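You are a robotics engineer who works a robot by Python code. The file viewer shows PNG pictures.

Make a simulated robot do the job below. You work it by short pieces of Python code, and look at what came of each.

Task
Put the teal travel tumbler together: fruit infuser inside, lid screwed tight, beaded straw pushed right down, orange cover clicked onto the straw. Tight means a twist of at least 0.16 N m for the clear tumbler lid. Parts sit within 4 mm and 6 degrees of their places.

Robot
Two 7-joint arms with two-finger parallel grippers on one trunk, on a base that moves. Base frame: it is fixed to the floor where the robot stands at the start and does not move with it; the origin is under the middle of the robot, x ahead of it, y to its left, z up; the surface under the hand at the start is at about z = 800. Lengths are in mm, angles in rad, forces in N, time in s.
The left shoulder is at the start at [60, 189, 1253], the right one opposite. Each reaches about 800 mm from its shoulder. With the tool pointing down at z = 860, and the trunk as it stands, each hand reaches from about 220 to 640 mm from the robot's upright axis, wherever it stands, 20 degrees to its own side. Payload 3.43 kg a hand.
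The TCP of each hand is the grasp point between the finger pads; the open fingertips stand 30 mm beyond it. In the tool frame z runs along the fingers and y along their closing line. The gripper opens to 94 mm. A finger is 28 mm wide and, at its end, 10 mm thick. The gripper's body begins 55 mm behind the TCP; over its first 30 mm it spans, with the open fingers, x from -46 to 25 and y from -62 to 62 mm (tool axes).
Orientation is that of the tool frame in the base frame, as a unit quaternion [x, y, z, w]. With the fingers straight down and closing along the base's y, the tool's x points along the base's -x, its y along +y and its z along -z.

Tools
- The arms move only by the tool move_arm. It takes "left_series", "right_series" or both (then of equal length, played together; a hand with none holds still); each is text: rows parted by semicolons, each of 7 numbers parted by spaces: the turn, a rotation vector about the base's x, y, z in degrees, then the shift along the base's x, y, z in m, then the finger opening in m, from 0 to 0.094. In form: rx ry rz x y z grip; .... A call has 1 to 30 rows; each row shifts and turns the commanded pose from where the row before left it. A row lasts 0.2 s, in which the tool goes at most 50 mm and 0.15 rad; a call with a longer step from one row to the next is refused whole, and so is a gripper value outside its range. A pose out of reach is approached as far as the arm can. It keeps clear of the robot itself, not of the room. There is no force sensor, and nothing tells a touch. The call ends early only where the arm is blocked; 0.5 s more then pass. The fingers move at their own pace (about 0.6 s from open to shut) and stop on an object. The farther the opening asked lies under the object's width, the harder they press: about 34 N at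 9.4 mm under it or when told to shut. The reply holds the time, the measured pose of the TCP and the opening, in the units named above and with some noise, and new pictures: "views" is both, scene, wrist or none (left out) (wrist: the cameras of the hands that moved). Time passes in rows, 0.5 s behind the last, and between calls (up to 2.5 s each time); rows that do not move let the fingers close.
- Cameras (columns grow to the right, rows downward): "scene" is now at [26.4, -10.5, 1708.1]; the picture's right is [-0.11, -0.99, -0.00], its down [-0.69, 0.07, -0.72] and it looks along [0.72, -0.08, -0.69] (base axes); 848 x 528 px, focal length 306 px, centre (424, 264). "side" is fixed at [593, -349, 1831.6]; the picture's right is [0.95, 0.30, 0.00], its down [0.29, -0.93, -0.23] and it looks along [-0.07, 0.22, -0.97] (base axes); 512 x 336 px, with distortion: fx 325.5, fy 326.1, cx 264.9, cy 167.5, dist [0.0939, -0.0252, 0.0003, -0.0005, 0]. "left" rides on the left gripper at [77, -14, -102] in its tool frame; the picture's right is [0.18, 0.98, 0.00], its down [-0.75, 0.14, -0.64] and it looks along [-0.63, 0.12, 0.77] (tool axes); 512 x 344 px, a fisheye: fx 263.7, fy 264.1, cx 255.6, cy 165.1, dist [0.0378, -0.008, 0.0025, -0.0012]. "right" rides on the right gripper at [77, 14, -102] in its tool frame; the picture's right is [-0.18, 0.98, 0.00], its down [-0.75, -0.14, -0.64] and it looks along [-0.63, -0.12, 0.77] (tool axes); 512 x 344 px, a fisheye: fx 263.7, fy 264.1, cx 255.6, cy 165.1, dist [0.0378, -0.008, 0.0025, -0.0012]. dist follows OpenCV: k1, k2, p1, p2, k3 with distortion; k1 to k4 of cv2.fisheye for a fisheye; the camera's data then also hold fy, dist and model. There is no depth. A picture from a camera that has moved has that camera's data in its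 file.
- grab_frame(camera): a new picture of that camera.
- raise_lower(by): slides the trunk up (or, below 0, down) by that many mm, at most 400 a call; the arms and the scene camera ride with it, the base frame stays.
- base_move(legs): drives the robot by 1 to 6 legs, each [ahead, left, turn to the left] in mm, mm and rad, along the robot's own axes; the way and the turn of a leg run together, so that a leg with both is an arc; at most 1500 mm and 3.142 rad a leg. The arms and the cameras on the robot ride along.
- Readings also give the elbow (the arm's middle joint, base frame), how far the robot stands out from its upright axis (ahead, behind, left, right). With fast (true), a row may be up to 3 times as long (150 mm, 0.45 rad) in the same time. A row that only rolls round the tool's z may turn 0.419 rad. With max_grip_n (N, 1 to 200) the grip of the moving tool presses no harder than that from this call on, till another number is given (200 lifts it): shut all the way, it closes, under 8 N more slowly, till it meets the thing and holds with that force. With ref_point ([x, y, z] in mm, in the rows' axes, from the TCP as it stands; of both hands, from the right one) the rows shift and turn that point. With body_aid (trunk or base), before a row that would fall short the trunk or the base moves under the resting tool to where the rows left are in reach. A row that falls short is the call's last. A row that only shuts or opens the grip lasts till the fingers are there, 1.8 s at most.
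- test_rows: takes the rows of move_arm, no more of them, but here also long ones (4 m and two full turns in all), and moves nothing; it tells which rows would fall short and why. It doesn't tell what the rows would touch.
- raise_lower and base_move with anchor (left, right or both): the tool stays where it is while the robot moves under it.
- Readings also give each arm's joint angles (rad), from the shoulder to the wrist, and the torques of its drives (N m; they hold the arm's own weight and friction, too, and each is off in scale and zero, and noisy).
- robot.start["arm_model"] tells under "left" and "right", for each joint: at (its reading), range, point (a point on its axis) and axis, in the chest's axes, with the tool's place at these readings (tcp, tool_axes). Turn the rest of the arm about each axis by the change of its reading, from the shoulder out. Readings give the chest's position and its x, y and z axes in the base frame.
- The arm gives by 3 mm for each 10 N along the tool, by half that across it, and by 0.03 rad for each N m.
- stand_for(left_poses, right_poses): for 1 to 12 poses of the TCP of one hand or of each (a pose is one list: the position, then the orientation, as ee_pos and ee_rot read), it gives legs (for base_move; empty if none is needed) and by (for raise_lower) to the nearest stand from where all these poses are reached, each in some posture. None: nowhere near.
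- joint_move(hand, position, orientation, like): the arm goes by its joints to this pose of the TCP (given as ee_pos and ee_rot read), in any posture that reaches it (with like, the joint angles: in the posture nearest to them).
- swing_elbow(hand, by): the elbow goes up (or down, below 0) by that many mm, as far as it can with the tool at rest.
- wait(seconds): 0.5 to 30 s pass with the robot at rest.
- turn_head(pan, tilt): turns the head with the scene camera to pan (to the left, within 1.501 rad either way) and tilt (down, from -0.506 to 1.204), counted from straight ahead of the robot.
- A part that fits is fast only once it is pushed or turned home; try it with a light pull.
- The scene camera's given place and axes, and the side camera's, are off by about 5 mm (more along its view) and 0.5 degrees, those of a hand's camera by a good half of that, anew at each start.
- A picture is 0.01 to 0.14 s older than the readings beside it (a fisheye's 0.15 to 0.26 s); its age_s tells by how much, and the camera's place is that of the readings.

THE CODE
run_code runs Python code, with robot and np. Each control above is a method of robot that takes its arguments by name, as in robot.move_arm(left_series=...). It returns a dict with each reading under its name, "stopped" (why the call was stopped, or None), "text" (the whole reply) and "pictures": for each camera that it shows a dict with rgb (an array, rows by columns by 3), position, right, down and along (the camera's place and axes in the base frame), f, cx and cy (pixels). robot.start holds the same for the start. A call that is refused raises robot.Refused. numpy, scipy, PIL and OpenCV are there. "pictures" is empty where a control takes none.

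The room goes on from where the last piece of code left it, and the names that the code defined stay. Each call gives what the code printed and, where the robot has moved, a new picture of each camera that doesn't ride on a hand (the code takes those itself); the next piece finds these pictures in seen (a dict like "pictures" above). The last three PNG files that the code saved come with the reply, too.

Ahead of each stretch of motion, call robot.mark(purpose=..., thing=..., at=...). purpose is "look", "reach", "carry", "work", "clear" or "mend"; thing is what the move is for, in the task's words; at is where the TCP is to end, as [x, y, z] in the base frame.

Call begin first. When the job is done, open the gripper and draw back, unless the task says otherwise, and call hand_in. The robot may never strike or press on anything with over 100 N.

Request:
begin()

```text
The code runs in /workdir/runs/start0.
t: 0.0
left_ee_pos: [381.9, 158.5, 1137.2]
left_ee_rot: [0.0, 1.0, 0.0, 0.0]
left_finger_gap: 94.0
left_joint angles: [-0.091, 0.159, 0.319, 2.004, 0.0, 0.66, 0.091]
left_joint torques: [-0.05, -7.89, -7.81, -4.57, -0.03, 0.1, -0.09]
left_elbow: [188.4, 176.7, 1533.9]
right_ee_pos: [322.9, -433.1, 1130.1]
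right_ee_rot: [0.0, 1.0, -0.001, 0.0]
right_finger_gap: 94.1
right_joint angles: [0.75, 0.365, 0.119, 1.983, 0.0, 0.675, -0.75]
right_joint torques: [0.75, -9.95, -7.19, -3.56, -0.19, -0.11, -0.16]
right_elbow: [178.9, -298.5, 1526.5]
trunk travel left (down, up): [-825.0, 165.0]
robot x, y, heading: [1.1, -2.1, 0.0]
stands out: [428.0, 230.0, 259.0, 495.0]
chest position: [1.2, -0.8, 1253.8]
chest axes: [[1.0, 0.0, -0.0011], [0.0, 1.0, 0.0008], [0.0011, -0.0008, 1.0]]
head pan, tilt: [-0.106, 0.761]
at 0 s; pictures: scene, side
```

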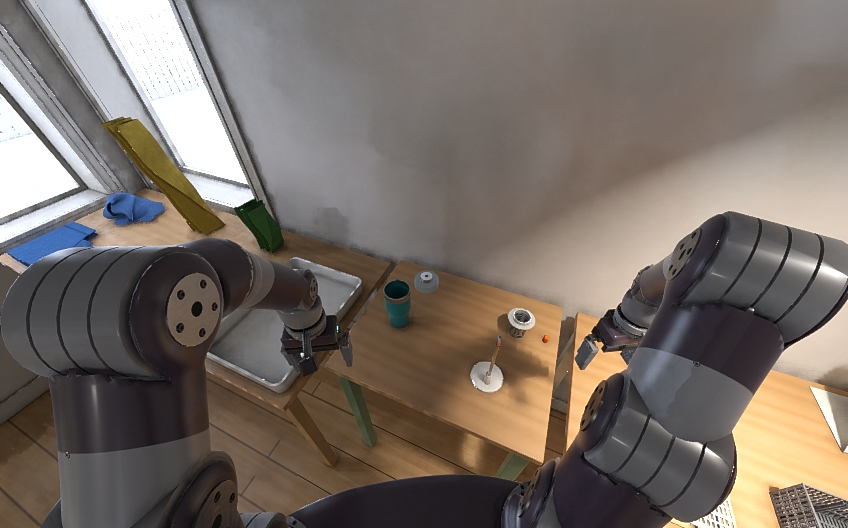

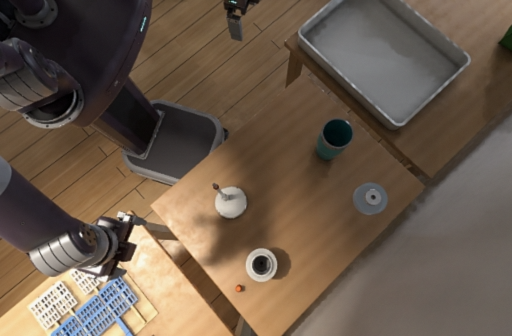

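```python
from PIL import Image
import cv2
print(robot.start.keys())
for k,v in robot.start.items():
    if k not in('pictures','text'): print(k,v)
P=robot.start['pictures']
for k,v in P.items():
    print(k,{a:(b if a!='rgb' else b.shape) for a,b in v.items()})
def crop(pic,x0,y0,x1,y1,s,name):
    im=Image.fromarray(pic['rgb'][y0:y1,x0:x1]).resize(((x1-x0)*s,(y1-y0)*s),Image.BICUBIC); im.save(name)
crop(P['scene'],360,250,580,410,6,'a.png')
crop(P['side'],190,100,410,310,5,'b.png')
```

```text
dict_keys(['stopped', 'text', 't', 'left_ee_pos', 'left_ee_rot', 'left_finger_gap', 'left_joint angles', 'left_joint torques', 'left_elbow', 'right_ee_pos', 'right_ee_rot', 'right_finger_gap', 'right_joint angles', 'right_joint torques', 'right_elbow', 'trunk travel left (down, up)', 'robot x, y, heading', 'stands out', 'chest position', 'chest axes', 'head pan, tilt', 'pictures', 'arm_model'])
stopped None
t 0.0
left_ee_pos [381.9, 158.5, 1137.2]
left_ee_rot [0.0, 1.0, 0.0, 0.0]
left_finger_gap 94.0
left_joint angles [-0.091, 0.159, 0.319, 2.004, 0.0, 0.66, 0.091]
left_joint torques [-0.05, -7.89, -7.81, -4.57, -0.03, 0.1, -0.09]
left_elbow [188.4, 176.7, 1533.9]
right_ee_pos [322.9, -433.1, 1130.1]
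right_ee_rot [0.0, 1.0, -0.001, 0.0]
right_finger_gap 94.1
right_joint angles [0.75, 0.365, 0.119, 1.983, 0.0, 0.675, -0.75]
right_joint torques [0.75, -9.95, -7.19, -3.56, -0.19, -0.11, -0.16]
right_elbow [178.9, -298.5, 1526.5]
trunk travel left (down, up) [-825.0, 165.0]
robot x, y, heading [1.1, -2.1, 0.0]
stands out [428.0, 230.0, 259.0, 495.0]
chest position [1.2, -0.8, 1253.8]
chest axes [[1.0, 0.0, -0.0011], [0.0, 1.0, 0.0008], [0.0011, -0.0008, 1.0]]
head pan, tilt [-0.106, 0.761]
arm_model {'left': {'at': [-0.09023, 0.15848, 0.31974, 2.00416, -0.00017, 0.65921, 0.09023], 'range': [[-2.25147, 2.25147], [-0.31416, 2.70526], [-0.45379, 1.65806], [0.03491, 2.56563], [-2.86234, 2.86234], [-2.00713, 0.95993], [-3.00197, 3.00197]], 'point': [[58.7, 189.7, -99.7], [58.6, 189.8, 0.3], [83.4, 187.6, 157.1], [186.7, 178.4, 282.2], [266.8, 171.1, 235.2], [379.2, 160.8, 89.9], [379.3, 160.8, 19.9]], 'axis': [[-0.0011, 0.0008, 1.0], [0.0902, 0.9959, -0.0007], [0.0902, 0.9959, -0.0007], [0.0902, 0.9959, -0.0007], [-0.6109, 0.0558, 0.7897], [0.0903, 0.9959, -0.0006], [-0.0011, 0.0007, 1.0]], 'slides': [False, False, False, False, False, False, False], 'tcp': [379.4, 160.7, -115.1], 'tool_axes': [[-1.0, 0.0001, -0.0011], [0.0001, 1.0, -0.0007], [0.0011, -0.0007, -1.0]]}, 'right': {'at': [0.74997, 0.36425, 0.11851, 1.98287, 0.00017, 0.67562, -0.75014], 'range': [[-2.25147, 2.25147], [-0.31416, 2.70526], [-0.45379, 1.65806], [0.03491, 2.56563], [-2.86234, 2.86234], [-2.00713, 0.95993], [-3.00197, 3.00197]], 'point': [[58.7, -187.9, -99.4], [58.6, -187.9, 0.6], [99.8, -226.3, 149.0], [176.1, -297.4, 273.7], [235.6, -352.8, 228.0], [319.9, -431.3, 84.6], [320.0, -431.4, 14.6]], 'axis': [[0.0011, -0.0008, -1.0], [0.6816, 0.7317, 0.0002], [0.6816, 0.7317, 0.0002], [0.6816, 0.7317, 0.0002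], [0.4587, -0.427, -0.7793], [0.6817, 0.7316, 0.0003], [0.0014, -0.0009, -1.0]], 'slides': [False, False, False, False, False, False, False], 'tcp': [320.2, -431.5, -120.4], 'tool_axes': [[-1.0, 0.0, -0.0014], [0.0, 1.0, -0.0009], [0.0014, -0.0009, -1.0]]}}
scene {'position': array([  26.4,  -10.5, 1708.1]), 'right': array([-1.070e-01, -9.943e-01, -6.000e-04]), 'down': array([-0.6859,  0.0742, -0.7239]), 'along': array([ 0.7198, -0.077 , -0.6899]), 'f': 306.2, 'cx': 424.0, 'cy': 264.0, 'age_s': 0.128, 'rgb': (528, 848, 3)}
right {'position': array([ 246.1, -416. , 1232. ]), 'right': array([1.848e-01, 9.828e-01, 6.000e-04]), 'down': array([ 0.7533, -0.142 ,  0.6421]), 'along': array([ 0.6312, -0.1182, -0.7666]), 'f': 263.7, 'cx': 255.6, 'cy': 165.1, 'fy': 264.1, 'dist': array([ 0.0378, -0.008 ,  0.0025, -0.0012]), 'model': 'fisheye', 'age_s': 0.25, 'rgb': (344, 512, 3)}
left {'position': array([ 305.9,  144.8, 1238.3]), 'right': array([-0.1848,  0.9828,  0.0017]), 'down': array([0.7542, 0.1407, 0.6414]), 'along': array([ 0.6301,  0.1199, -0.7672]), 'f': 263.7, 'cx': 255.6, 'cy': 165.1, 'fy': 264.1, 'dist': array([ 0.0378, -0.008 ,  0.0025, -0.0012]), 'model': 'fisheye', 'age_s': 0.196, 'rgb': (344, 512, 3)}
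side {'position': array([ 593. , -349. , 1831.6]), 'right': array([0.954 , 0.2998, 0.    ]), 'down': array([ 0.2917, -0.9283, -0.2307]), 'along': array([-0.0692,  0.2201, -0.973 ]), 'f': 325.5, 'cx': 264.9, 'cy': 167.5, 'fy': 326.1, 'dist': array([ 0.0939, -0.0252,  0.0003, -0.0005,  0.    ]), 'model': 'radial', 'age_s': 0.11, 'rgb': (336, 512, 3)}
at 0 s; pictures: a.png, b.png
```

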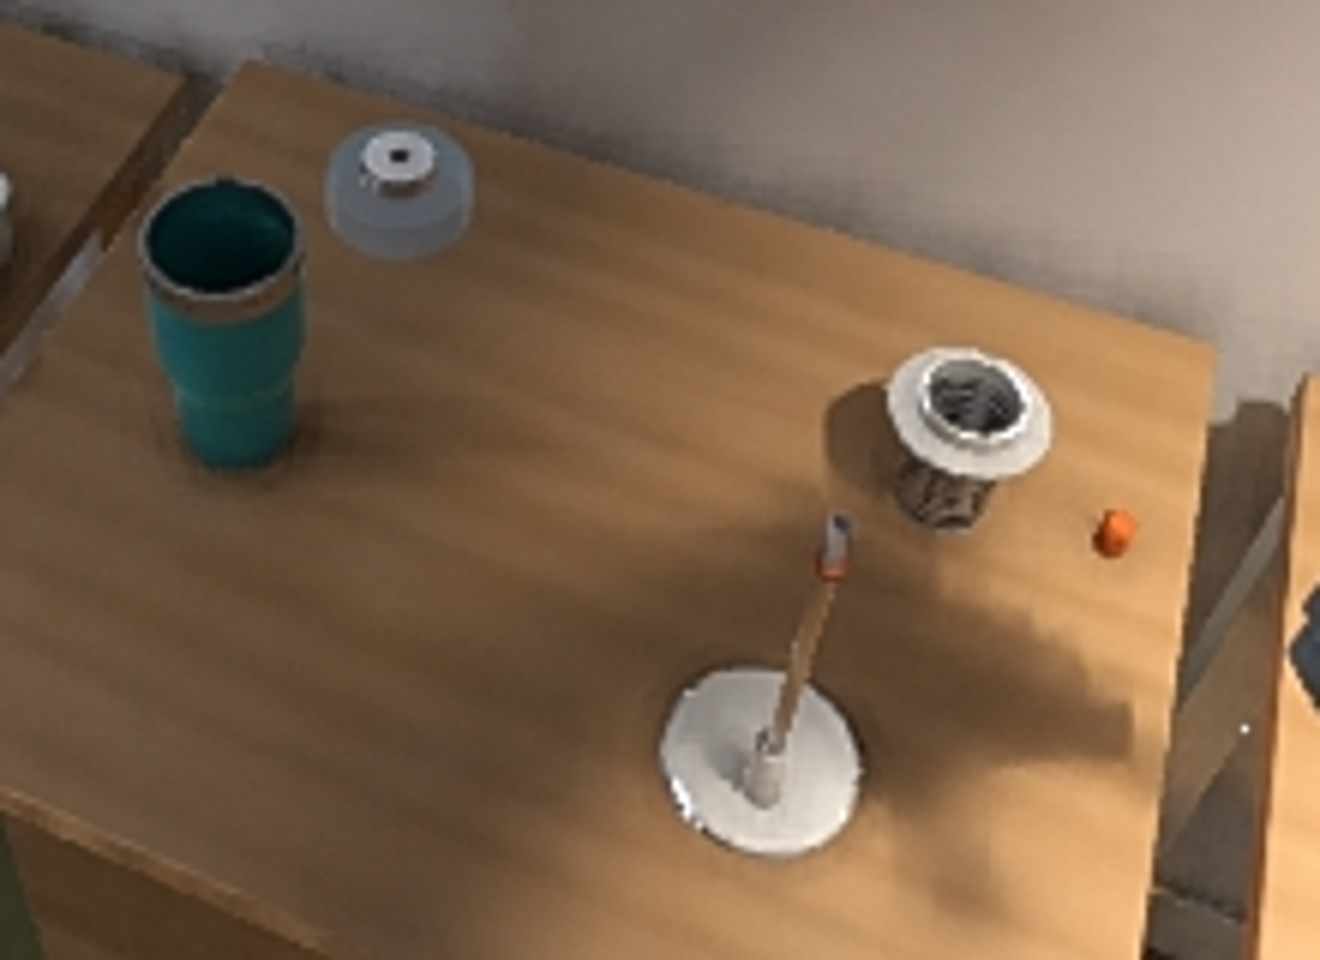

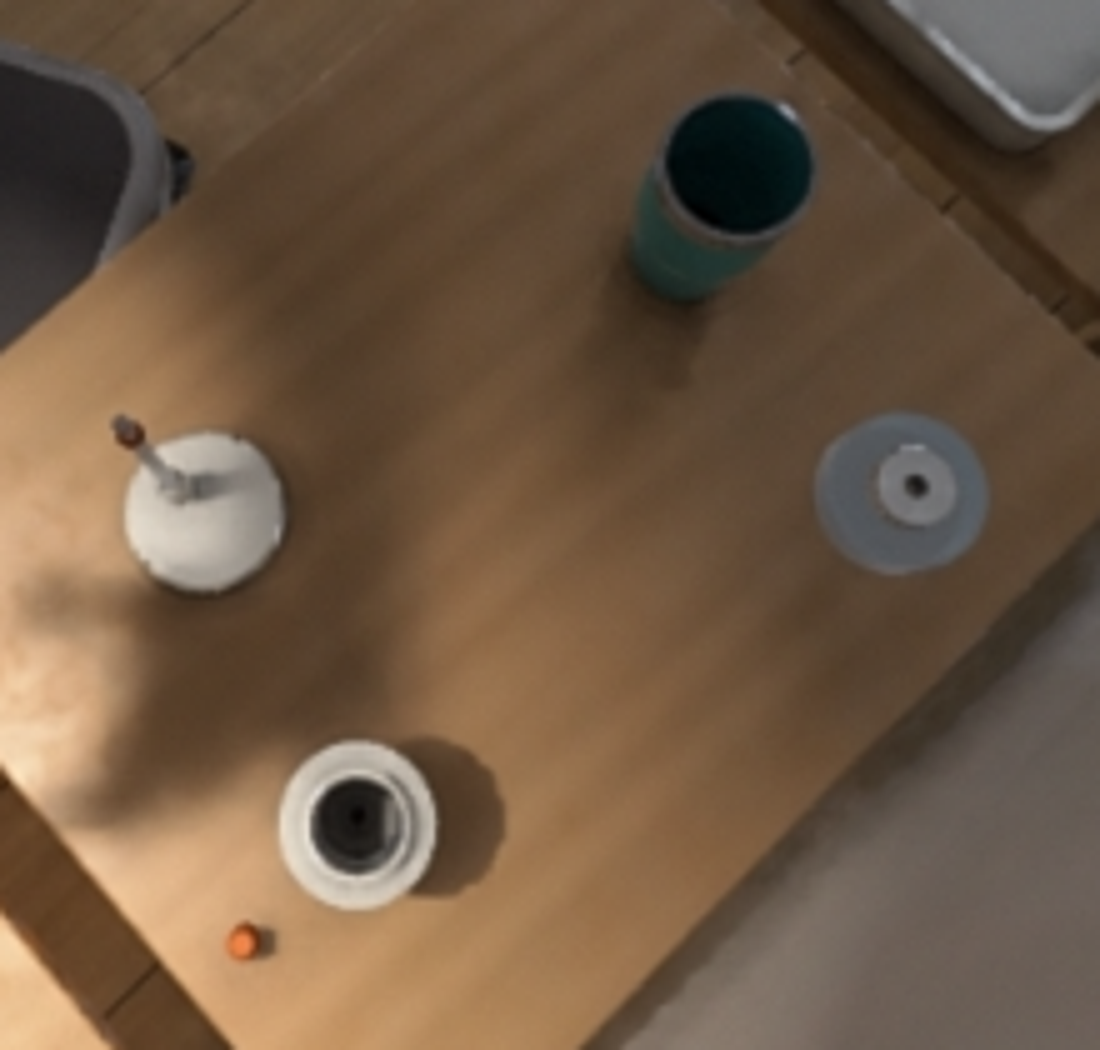

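```python
from scipy.spatial.transform import Rotation as Rot
from scipy.optimize import least_squares
def camR(p): return np.array([p['right'],p['down'],p['along']],float)
def proj(p,X):
    X=np.atleast_2d(np.array(X,float)); c=(X-np.array(p['position']))@camR(p).T
    fx=p['f']; fy=p.get('fy',fx); m=p.get('model')
    x=c[:,0]/c[:,2]; y=c[:,1]/c[:,2]
    if m=='fisheye':
        rr=np.hypot(c[:,0],c[:,1]); th=np.arctan2(rr,c[:,2]); k=p['dist']
        td=th*(1+k[0]*th**2+k[1]*th**4+k[2]*th**6+k[3]*th**8)
        x=c[:,0]/np.maximum(rr,1e-9)*td; y=c[:,1]/np.maximum(rr,1e-9)*td
    elif m=='radial':
        k1,k2,p1,p2,k3=p['dist']; r2=x*x+y*y; s=1+k1*r2+k2*r2**2+k3*r2**3
        x,y=x*s+2*p1*x*y+p2*(r2+2*x*x), y*s+p1*(r2+2*y*y)+2*p2*x*y
    return np.stack([fx*x+p['cx'],fy*y+p['cy']],1)
def ray(p,u,v):
    fx=p['f']; fy=p.get('fy',fx); m=p.get('model')
    K=np.array([[fx,0,p['cx']],[0,fy,p['cy']],[0,0,1.]])
    pt=np.array([[[u,v]]],float)
    if m=='fisheye': x,y=cv2.fisheye.undistortPoints(pt,K,np.array(p['dist'],float))[0,0]
    elif m=='radial': x,y=cv2.undistortPoints(pt,K,np.array(p['dist'],float))[0,0]
    else: x,y=(u-p['cx'])/fx,(v-p['cy'])/fy
    d=np.array([x,y,1.])@camR(p); return np.array(p['position'],float),d/np.linalg.norm(d)
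def onz(p,u,v,z):
    o,d=ray(p,u,v); return o+d*(z-o[2])/d[2]
def tri(*obs):
    A=np.zeros((3,3));b=np.zeros(3);R=[]
    for p,u,v in obs:
        o,d=ray(p,u,v); M=np.eye(3)-np.outer(d,d); A+=M;b+=M@o;R.append((o,M))
    X=np.linalg.solve(A,b); return X.round(1),[round(float(np.linalg.norm(M@(X-o))),1) for o,M in R]
S,D=P['scene'],P['side']
def s_(x,y): return (S,360+(x+.5)/6-.5,250+(y+.5)/6-.5)
def d_(x,y): return (D,190+(x+.5)/5-.5,100+(y+.5)/5-.5)
print('cup rim',tri(s_(222,239),d_(738,166)))
print('lid hole',tri(s_(399,155),d_(917,486)))
print('inf top',tri(s_(973,397),d_(358,825)))
print('cover',tri(s_(1118,522),d_(243,942)))
print('straw top',tri(s_(840,520),d_(120,422)))
print('bead',tri(s_(832,567),d_(129,433)))
print('stand base',tri(s_(760,760),d_(205,511)))
print('stand top',tri(s_(769,740),d_(178,483)))
Image.fromarray(P['left']['rgb']).resize((1024,688),Image.BICUBIC).save('a.png')
Image.fromarray(P['right']['rgb']).resize((1024,688),Image.BICUBIC).save('b.png')
```

```text
cup rim (array([695.5,   6.1, 960.3]), [1.8, 1.8])
lid hole (array([ 864.3, -110.8,  839.9]), [2.7, 2.7])
inf top (array([ 600.1, -398.5,  888. ]), [2.9, 2.9])
cover (array([ 556.3, -483.2,  818.6]), [3.0, 3.0])
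straw top (array([ 431.9, -246.3, 1049. ]), [2.8, 2.8])
bead (array([ 430.7, -247.1, 1015.7]), [1.6, 1.6])
stand base (array([ 450.3, -252.5,  798.5]), [2.4, 2.4])
stand top (array([ 436.3, -246. ,  849.3]), [2.3, 2.3])
at 0 s; pictures: a.png, b.png
```

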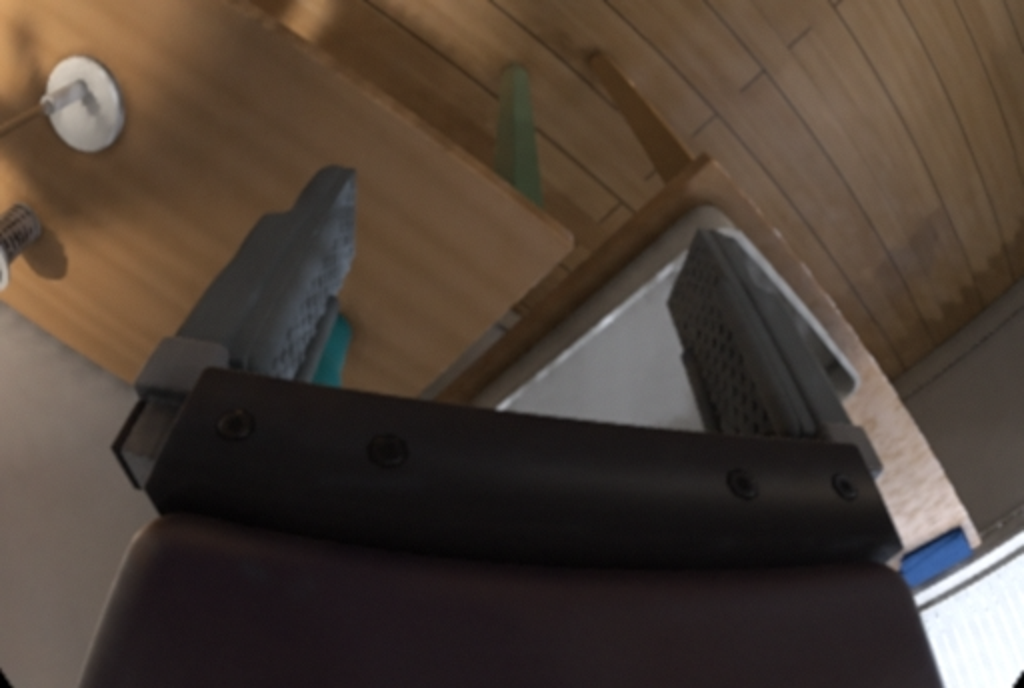

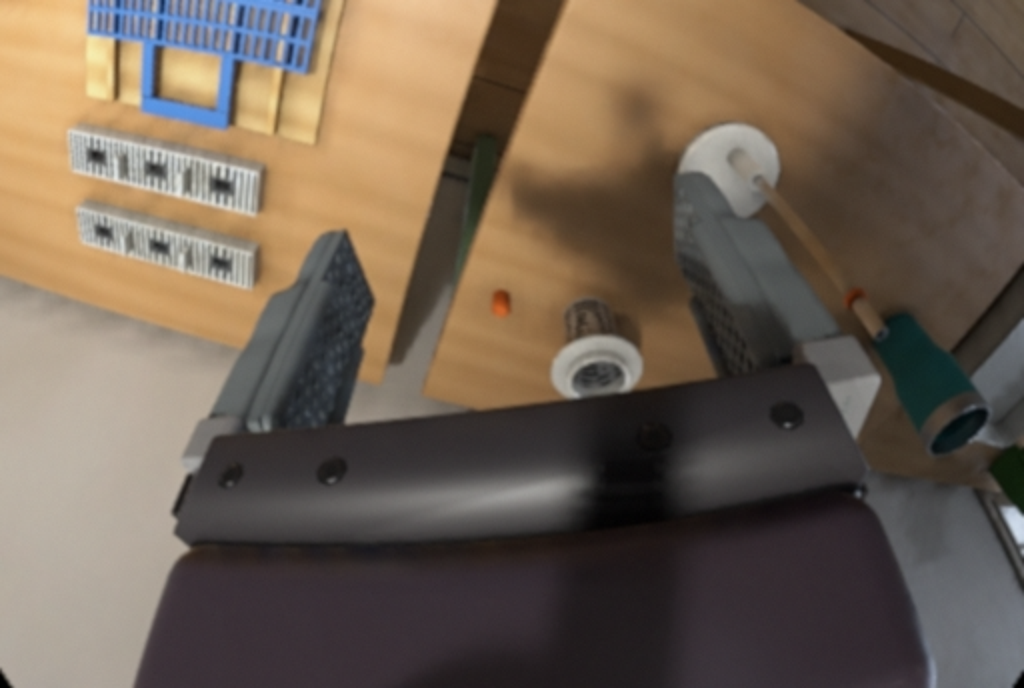

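```python
def grab(cam,n=1):
    ims=[];
    for i in range(n):
        r=robot.grab_frame(camera=cam); p=r['pictures'][cam]; ims.append(p['rgb'].astype(np.float32))
    p=dict(p); p['rgbf']=np.mean(ims,0); p['rgb']=p['rgbf'].round().astype(np.uint8)
    p['r']={k:v for k,v in r.items() if k not in('pictures',)}
    return p
S1=grab('scene',6); D1=grab('side',6); R1=grab('right',6); L1=grab('left',4)
print(S1['r']['text'])
def zoom(p,X,half,s,gam=1.0,rot=False):
    u,v=proj(p,X)[0] if len(X)==3 else X
    x0=int(round(u))-half;y0=int(round(v))-half
    M=np.array([[1/s,0,x0-.5+.5/s],[0,1/s,y0-.5+.5/s]])
    im=cv2.warpAffine(p['rgb'].astype(np.float32),M,(2*half*s,2*half*s),flags=cv2.INTER_CUBIC|cv2.WARP_INVERSE_MAP)
    im=(np.clip(im/255,0,1)**gam*255).astype(np.uint8)
    return im,(x0,y0,s)
pts=[[695,6,890],[864,-111,820],[600,-398,850],[440,-248,850]]
rows=[]
for p in (S1,D1,R1):
    rows.append(np.hstack([zoom(p,X,28,7,0.8)[0] for X in pts]))
Image.fromarray(np.vstack(rows)).save('a.png')
for nm,(u,v) in dict(fl=(322,365),fr=(546,461),bl=(401,260),br=(562,307)).items(): print(nm,onz(S,u,v,797))
```

```text
taken
fl [545.69435808 262.97541703 797.        ]
fr [ 212.32867501 -345.83312416  797.        ]
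bl [1013.02214972  -14.89636033  797.        ]
br [ 688.30441806 -602.72468752  797.        ]
at 0 s; pictures: a.png
```

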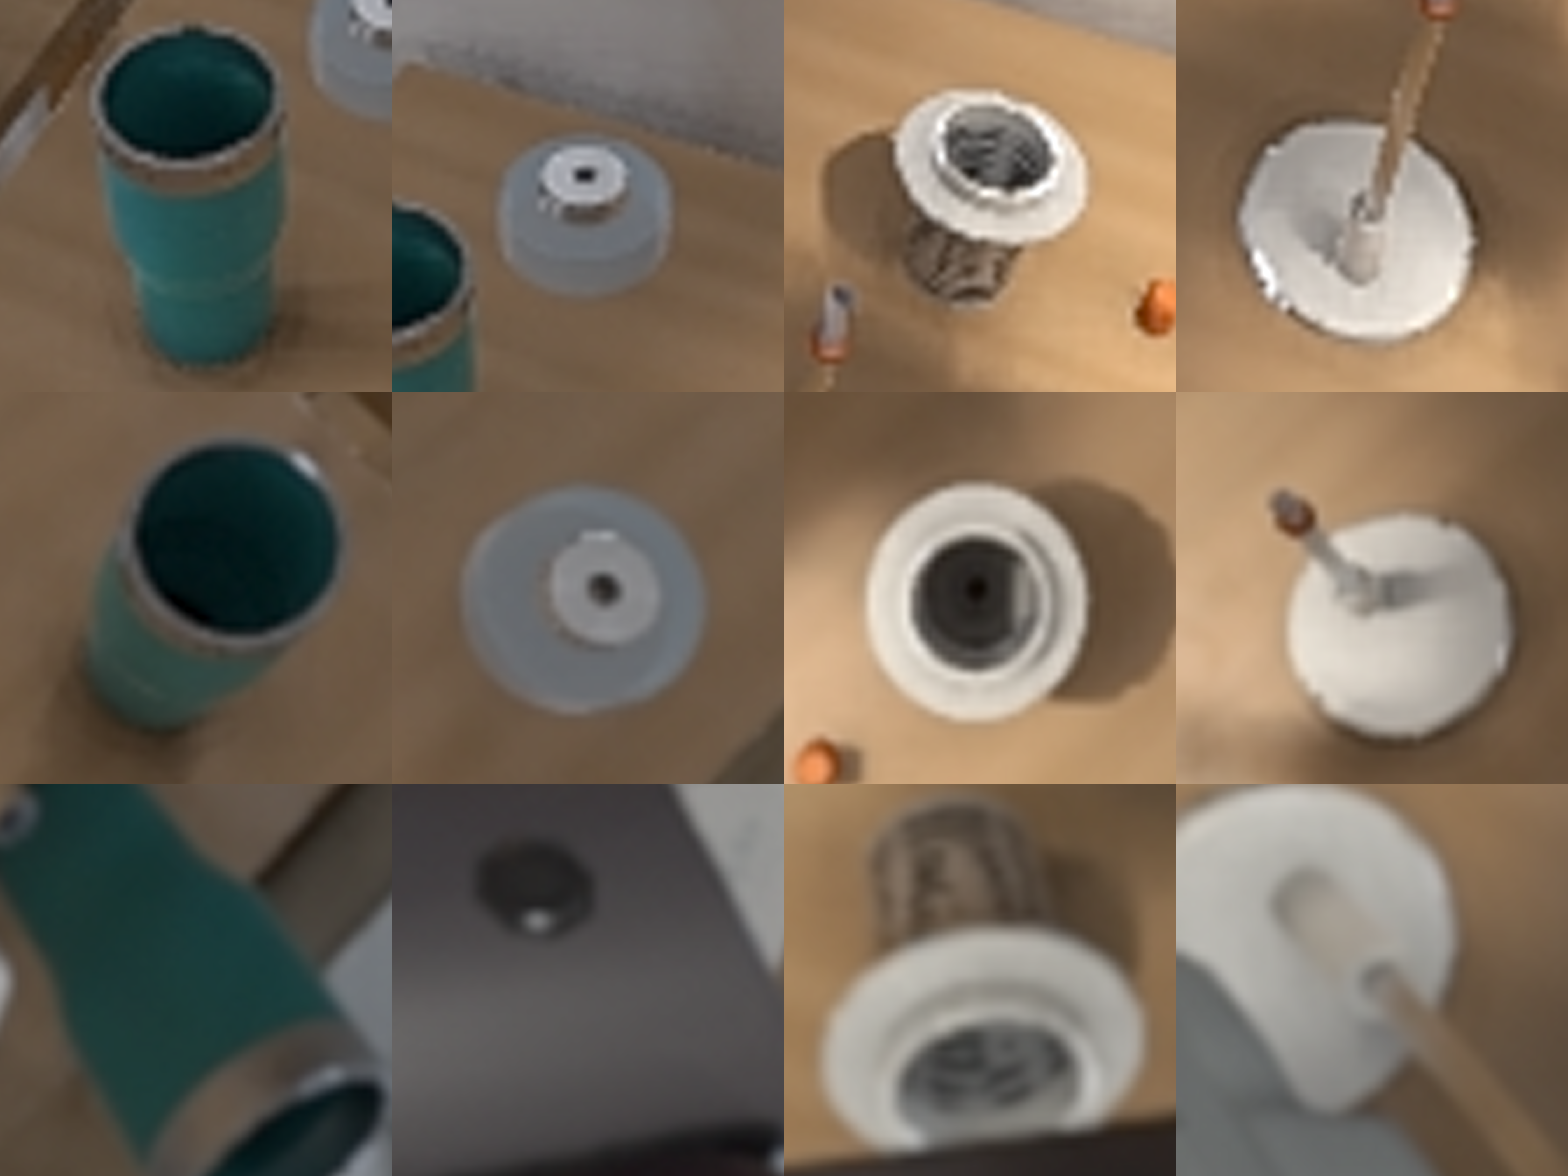

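```python
im,_=zoom(D1,(150,120),130,5,0.6); Image.fromarray(im).save('a.png'); print(_)
im=(255*(S1['rgb']/255.)**0.7).astype(np.uint8)
im=cv2.resize(im[200:528,150:700],None,fx=3,fy=3,interpolation=cv2.INTER_CUBIC); Image.fromarray(im).save('b.png')
for X in [(0,0,0),(0,0,200),(230,0,100),(230,0,200),(0,0,800),(0,0,1000),(150,0,1100)]: print(X,(proj(D1,X)[0]-[20,-10])*5)
```

```text
(20, -10, 5)
(0, 0, 0) [827.19744976 823.30808554]
(0, 0, 200) [781.14633242 771.43384812]
(230, 0, 100) [1003.94700526  859.73131958]
(230, 0, 200) [991.18147935 835.81316525]
(0, 0, 800) [541.9331137  503.65135123]
(0, 0, 1000) [389.98375363 334.64820585]
(150, 0, 1100) [577.59162069 308.15302732]
at 0 s; pictures: a.png, b.png
```

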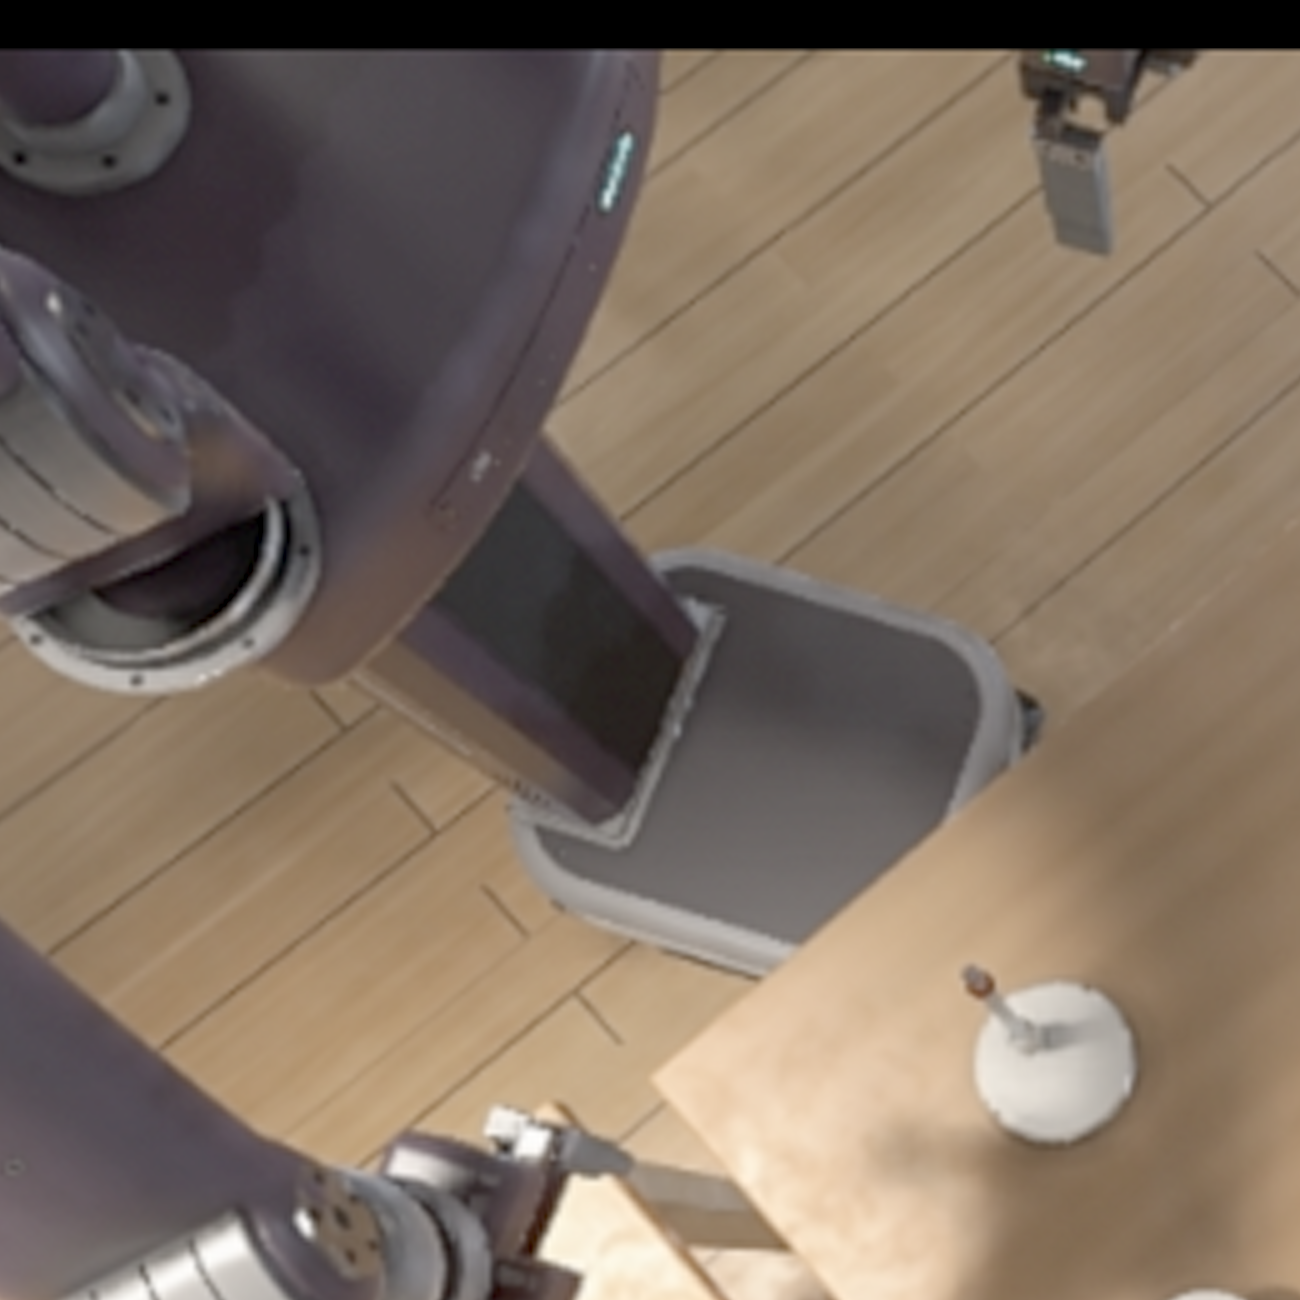

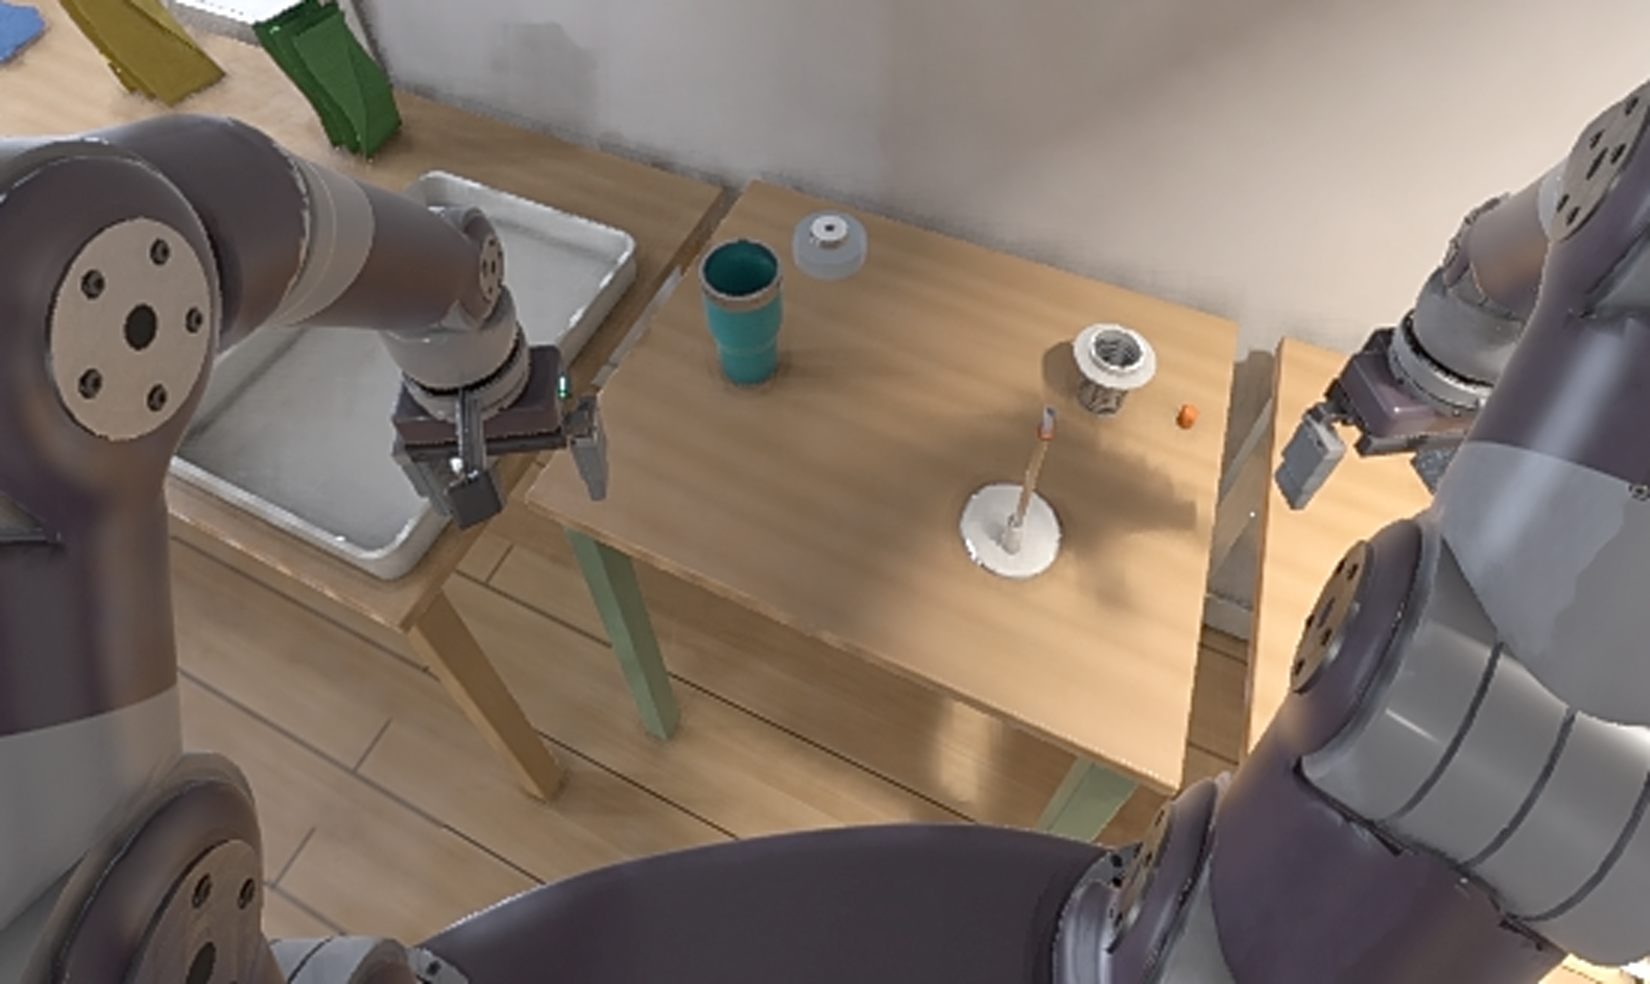

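```python
def b_(x,y): return (150+(x+.5)/3-.5,200+(y+.5)/3-.5)
for nm,xy in dict(g1=(650,735),g2=(667,741),g3=(679,725),n1=(530,790),n2=(550,799),n3=(562,780)).items(): print(nm,onz(S,*b_(*xy),0).round())
for nm,xy in dict(t1=(395,578),t2=(636,245),t3=(436,175),t4=(380,560)).items(): print(nm,onz(S,*b_(*xy),830).round())
print('tray corner',tri((S,*b_(632,240)),(D,398,125)))
def a_(x,y): return (20+(x+.5)/5-.5,-10+(y+.5)/5-.5)
for nm,xy in dict(fl=(1000,660),f=(1020,760),bl=(690,548),br=(515,830),r=(770,972),wheel=(1042,715)).items(): print(nm,onz(D,*a_(*xy),200).round(),onz(D,*a_(*xy),60).round())
AM=robot.start['arm_model']
def fk(hand,q,chest=np.array([0,0,1253.]),head=0.,full=False):
    m=AM[hand]; R=np.eye(3); t=np.zeros(3); pts=[]
    for i in range(7):
        a=np.array(m['axis'][i]); a=a/np.linalg.norm(a); p=np.array(m['point'][i])
        pts.append(R@p+t)
        Ri=Rot.from_rotvec(a*(q[i]-m['at'][i])).as_matrix()
        t=t+R@(p-Ri@p); R=R@Ri
    H=Rot.from_euler('z',head).as_matrix()
    X=H@(R@np.array(m['tcp'])+t)+chest; Rt=H@R@np.array(m['tool_axes']).T
    if full: return X,Rt,[H@p+chest for p in pts]
    return X,Rt
def ik(hand,X,Rt,chest,head,q0=None):
    m=AM[hand]; lo,hi=np.array(m['range']).T; q0=np.clip(np.array(m['at']) if q0 is None else np.array(q0),lo+1e-3,hi-1e-3)
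    def f(q):
        x,r=fk(hand,q,chest,head); return np.r_[x-X,200*Rot.from_matrix(r@Rt.T).as_rotvec(),0.3*(q-q0)]
    s=least_squares(f,q0,bounds=(lo,hi)); return s.x.round(2),round(float(np.linalg.norm(s.fun[:6])),1)
R0=Rot.from_quat([0,1,0,0]).as_matrix()
def Rdown(yaw): return Rot.from_euler('z',yaw).as_matrix()@R0
def Rhor(yaw,pitch=0.): # fingers along yaw, camera on top, pitched down by pitch
    return Rot.from_euler('z',yaw).as_matrix()@Rot.from_euler('y',-np.pi/2+pitch).as_matrix()@R0
print(Rhor(0).round(2))
for (cx,cy,h,dz) in [(221,131,0.4,0),(225,115,0.4,0),(225,115,0.4,40)]:
    ch=np.array([cx,cy,1253.+dz]); print('stand',cx,cy,h,dz)
    for nm,X,yw in [('inf',(600,-398,905),-0.9),('cup',(695,6,1090),0),('lid',(864,-111,853),0),('lidon',(695,6,1005),0),('straw',(432,-246,1055),-1.2),('strawup',(432,-246,1120),-1.2),('strawtop',(695,6,1240),0),('cover',(556,-483,833),-1.1)]:
        print(nm,ik('right',np.array(X,float),Rdown(yw),ch,h))
    for yw in (-0.6,-0.9): print('hold',yw,ik('left',np.array([695,6,918.]),Rhor(yw),ch,h))
```

```text
g1 [539. 225.   0.]
g2 [527. 197.   0.]
g3 [549. 177.   0.]
n1 [480. 414.   0.]
n2 [464. 381.   0.]
n3 [489. 364.   0.]
t1 [453. 359. 830.]
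t2 [871. 145. 830.]
t3 [1038.  432.  830.]
t4 [473. 377. 830.]
tray corner (array([894.3, 151.1, 813. ]), [3.2, 3.2])
fl [173. 187. 200.] [137. 232.  60.]
f [229.  88. 200.] [198. 126.  60.]
bl [-182.  206.  200.] [-249.  253.   60.]
br [-235. -138.  200.] [-306. -120.   60.]
r [  63. -200.  200.] [  17. -187.   60.]
wheel [235. 142. 200.] [204. 184.  60.]
[[-0.  0.  1.]
 [ 0.  1.  0.]
 [-1.  0. -0.]]
stand 221 131 0.4 0
inf (array([ 1.38,  1.12,  0.15,  1.42, -0.  ,  0.46, -0.08]), 0.0)
cup (array([0.33, 0.41, 0.18, 2.02, 0.  , 0.53, 0.07]), 0.0)
lid (array([ 0.58,  1.53, -0.03,  0.93,  0.  ,  0.72, -0.18]), 0.0)
lidon (array([0.33, 0.6 , 0.29, 1.95, 0.  , 0.3 , 0.07]), 0.0)
straw (array([ 1.62,  0.24,  0.37,  2.35, -0.01,  0.19, -0.01]), 0.0)
strawup (array([ 1.62,  0.08,  0.22,  2.39, -0.  ,  0.45, -0.01]), 0.0)
strawtop (array([ 0.33,  0.3 , -0.22,  2.07,  0.  ,  0.96,  0.07]), 7.3)
cover (array([ 1.55,  1.52, -0.  ,  0.98, -0.  ,  0.64, -0.05]), 0.0)
hold -0.6 (array([-0.97,  1.5 ,  0.45,  0.98, -0.03, -1.36,  0.01]), 0.0)
hold -0.9 (array([-0.82,  1.55,  0.36,  0.96, -0.5 , -1.34,  0.13]), 0.0)
stand 225 115 0.4 0
inf (array([ 1.37,  1.08,  0.18,  1.48, -0.  ,  0.4 , -0.07]), 0.0)
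cup (array([0.28, 0.41, 0.19, 2.03, 0.  , 0.52, 0.12]), 0.0)
lid (array([ 0.55,  1.5 , -0.01,  0.98,  0.  ,  0.68, -0.15]), 0.0)
lidon (array([0.28, 0.6 , 0.29, 1.96, 0.  , 0.29, 0.12]), 0.0)
straw (array([ 1.61,  0.2 ,  0.39,  2.39, -0.01,  0.16, -0.  ]), 0.0)
strawup (array([ 1.61,  0.04,  0.23,  2.45, -0.  ,  0.43, -0.01]), 0.0)
strawtop (array([ 0.28,  0.3 , -0.22,  2.07,  0.  ,  0.96,  0.12]), 6.9)
cover (array([ 1.54,  1.46,  0.04,  1.08, -0.  ,  0.56, -0.04]), 0.0)
hold -0.6 (array([-0.94,  1.47,  0.49,  1.01, -0.06, -1.4 ,  0.01]), 0.0)
hold -0.9 (array([-0.78,  1.53,  0.39,  0.99, -0.53, -1.37,  0.11]), 0.0)
stand 225 115 0.4 40
inf (array([ 1.37,  1.19,  0.18,  1.41, -0.  ,  0.37, -0.07]), 0.0)
cup (array([0.28, 0.49, 0.24, 2.01, 0.  , 0.41, 0.12]), 0.0)
lid (array([ 0.55,  1.65, -0.05,  0.84,  0.  ,  0.7 , -0.15]), 0.0)
lidon (array([0.28, 0.7 , 0.33, 1.91, 0.  , 0.21, 0.12]), 0.0)
straw (array([ 1.61,  0.25,  0.58,  2.27, -0.03,  0.04,  0.02]), 0.0)
strawup (array([ 1.61,  0.14,  0.32,  2.42, -0.  ,  0.26, -0.  ]), 0.0)
strawtop (array([0.28, 0.24, 0.04, 1.98, 0.  , 0.88, 0.12]), 0.0)
cover (array([ 1.54,  1.61,  0.01,  0.95, -0.  ,  0.57, -0.04]), 0.0)
hold -0.6 (array([-0.94,  1.66,  0.38,  0.89, -0.06, -1.36,  0.01]), 0.0)
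hold -0.9 (array([-0.78,  1.73,  0.29,  0.86, -0.53, -1.34,  0.14]), 0.0)
at 0 s; pictures: none, as the robot has not moved
```

```python
LOG=[]
def st(r,keys=('t','stopped','left_ee_pos','left_ee_rot','left_finger_gap','right_ee_pos','right_ee_rot','right_finger_gap','right_joint angles','right_joint torques','left_joint angles','robot x, y, heading','chest position')):
    global last; last=r; LOG.append({k:v for k,v in r.items() if k!='pictures'})
    for k in keys: print(k,r.get(k))
robot.mark(purpose='reach',thing='fruit infuser',at=[600,-398,905])
r=robot.raise_lower(by=40); st(r,('stopped','chest position'))
r=robot.base_move(legs=[[238,72,0.4]]); st(r)
R2=grab('right',4); L2=grab('left',4); S2=grab('scene',4); D2=grab('side',4)
def show(p,name,s=2,rot=True,gam=0.85):
    im=(255*(p['rgb']/255.)**gam).astype(np.uint8)
    im=cv2.resize(im,None,fx=s,fy=s,interpolation=cv2.INTER_CUBIC); Image.fromarray(im).save(name)
show(R2,'a.png'); show(L2,'b.png')
```

```text
stopped None
chest position [1.4, -2.5, 1292.1]
t 3.6
stopped None
left_ee_pos [509.0, 411.6, 1176.1]
left_ee_rot [-0.195, 0.981, 0.001, -0.001]
left_finger_gap 94.0
right_ee_pos [680.4, -159.1, 1169.9]
right_ee_rot [-0.194, 0.981, 0.001, -0.001]
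right_finger_gap 94.1
right_joint angles [0.75, 0.361, 0.119, 1.981, 0.0, 0.681, -0.752]
right_joint torques [0.99, -10.63, -7.08, -3.43, -0.03, -0.11, -0.2]
left_joint angles [-0.091, 0.161, 0.312, 2.009, -0.002, 0.661, 0.093]
robot x, y, heading [217.6, 118.0, 0.391]
chest position [217.7, 118.0, 1292.0]
at 4 s; pictures: scene, side, a.png, b.png
```

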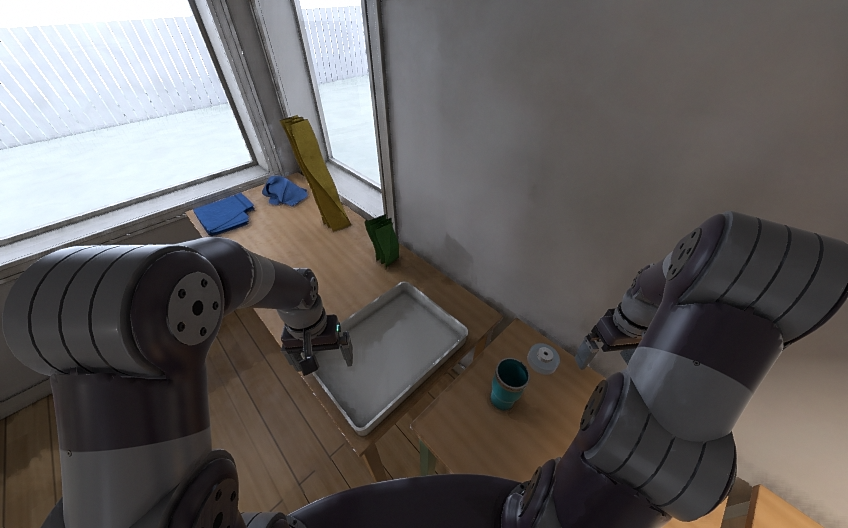

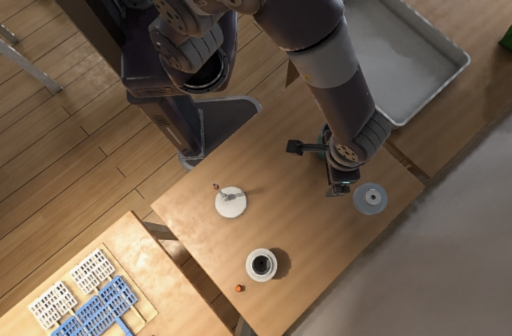

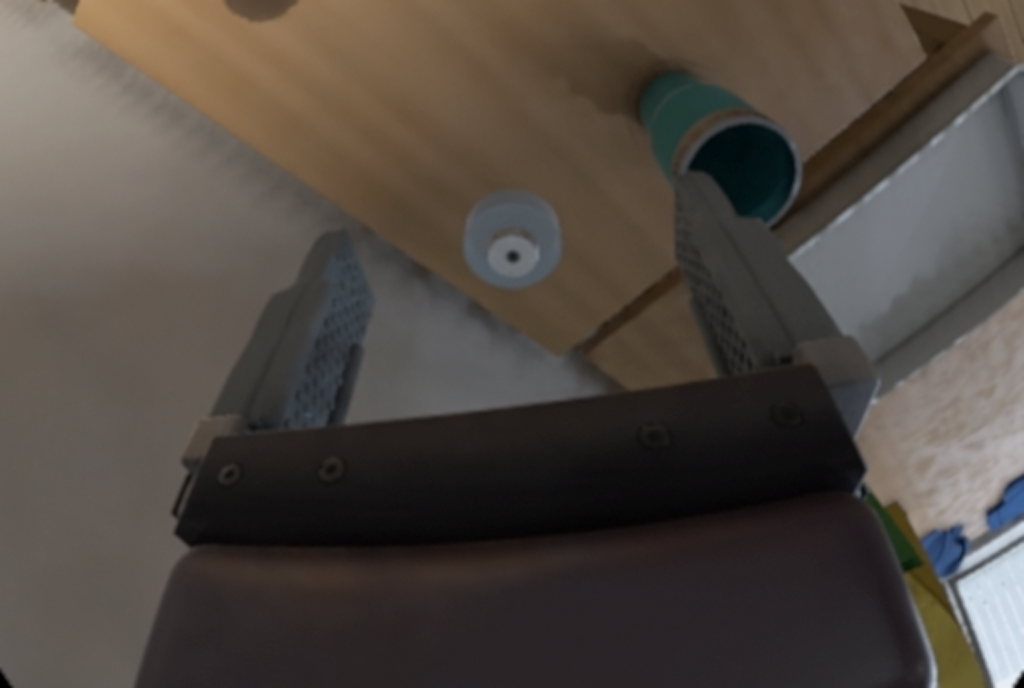

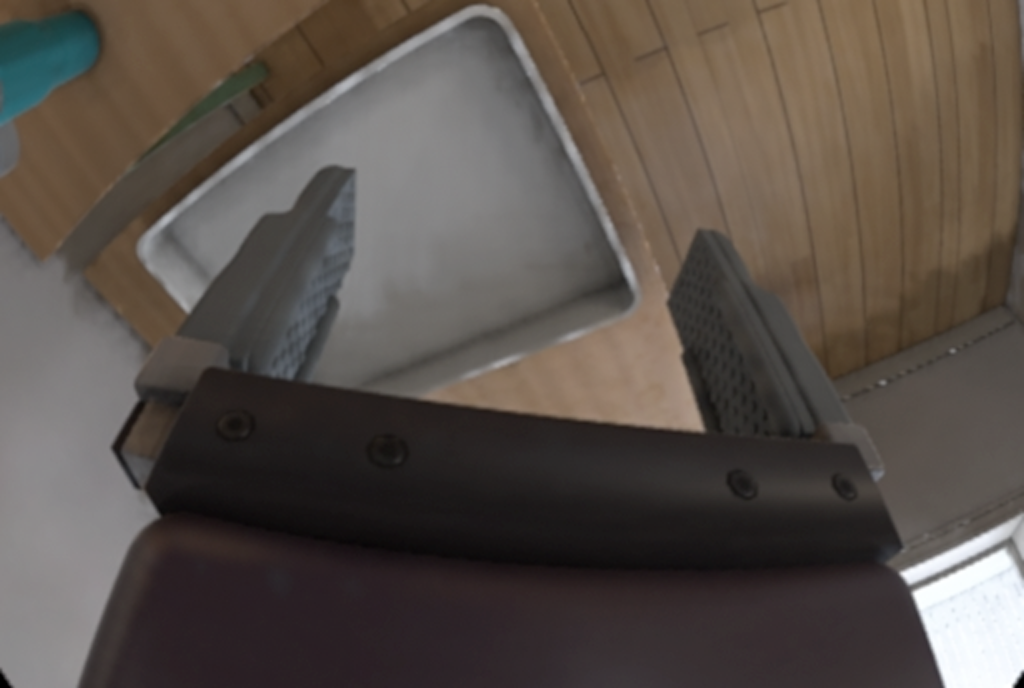

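```python
def grab(cam,n=4):
    ps=[robot.grab_frame(camera=cam)['pictures'][cam] for i in range(n)]
    p=dict(ps[-1]); p['rgbf']=np.mean([q['rgb'].astype(np.float32) for q in ps],0); p['rgb']=p['rgbf'].round().astype(np.uint8)
    pos=np.array([q['position'] for q in ps]); p['position']=pos.mean(0); p['possd']=pos.std(0)
    Rm=Rot.from_matrix(np.array([camR(q) for q in ps])); M=Rm.mean(); p['rotsd']=(Rm*M.inv()).as_rotvec().std(0)
    p['right'],p['down'],p['along']=M.as_matrix(); p['cam']=cam
    return p
R2=grab('right',8); L2=grab('left',6); S2=grab('scene',6)
for p in (R2,L2,S2): print(p['position'],p['possd'],p['rotsd'])
print(robot.grab_frame(camera='right').keys())
for p,c in((S1,'scene'),(D1,'side'),(R1,'right'),(L1,'left'),(D2,'side')): p['cam']=c
def circ(c,r,z,n=90,a0=0,a1=2*np.pi):
    a=np.linspace(a0,a1,n); return np.stack([c[0]+r*np.cos(a),c[1]+r*np.sin(a),np.full(n,z)],1)
def over(p,X,half,s,curves,gam=0.8,dots=True):
    im,(x0,y0,s)=zoom(p,X,half,s,gam); im=np.ascontiguousarray(im)
    cols=[(255,0,0),(255,255,0),(0,255,0),(255,0,255),(0,128,255),(255,128,0),(0,255,255)]
    for i,C in enumerate(curves):
        uv=(proj(p,C) if np.shape(C)[1]==3 else np.array(C)); uv=(uv-[x0,y0]+.5)*s-.5
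        for q in uv: 
            if np.all(np.abs(q)<1e4): cv2.circle(im,(int(q[0]*16),int(q[1]*16)),20,cols[i%7],-1,cv2.LINE_AA,4)
    return im
cup=(695,6); lid=(864,-111)
cc=[circ(cup,44,960,40),circ(cup,44,945,40),circ(cup,33,797,40)]
lc=[circ(lid,23,840,30),circ(lid,50,822,40),circ(lid,50,797,40)]
Image.fromarray(np.vstack([np.hstack([over(R2,(695,6,910),50,7,cc),over(R2,(864,-111,820),35,10,lc)]),np.hstack([over(S2,(695,6,890),35,10,cc),over(S2,(864,-111,820),25,14,lc)])])).save('a.png')
```

```text
[ 604.8 -173.2 1273. ] [1.13686838e-13 2.84217094e-14 0.00000000e+00] [0. 0. 0.]
[ 445.3  368.3 1278.1] [0.00000000e+00 0.00000000e+00 2.27373675e-13] [0. 0. 0.]
[ 245.4  119.1 1747.5] [0.00000000e+00 1.42108547e-14 0.00000000e+00] [0. 0. 0.]
dict_keys(['stopped', 'text', 'taken', 'pictures'])
at 4 s; pictures: a.png
```

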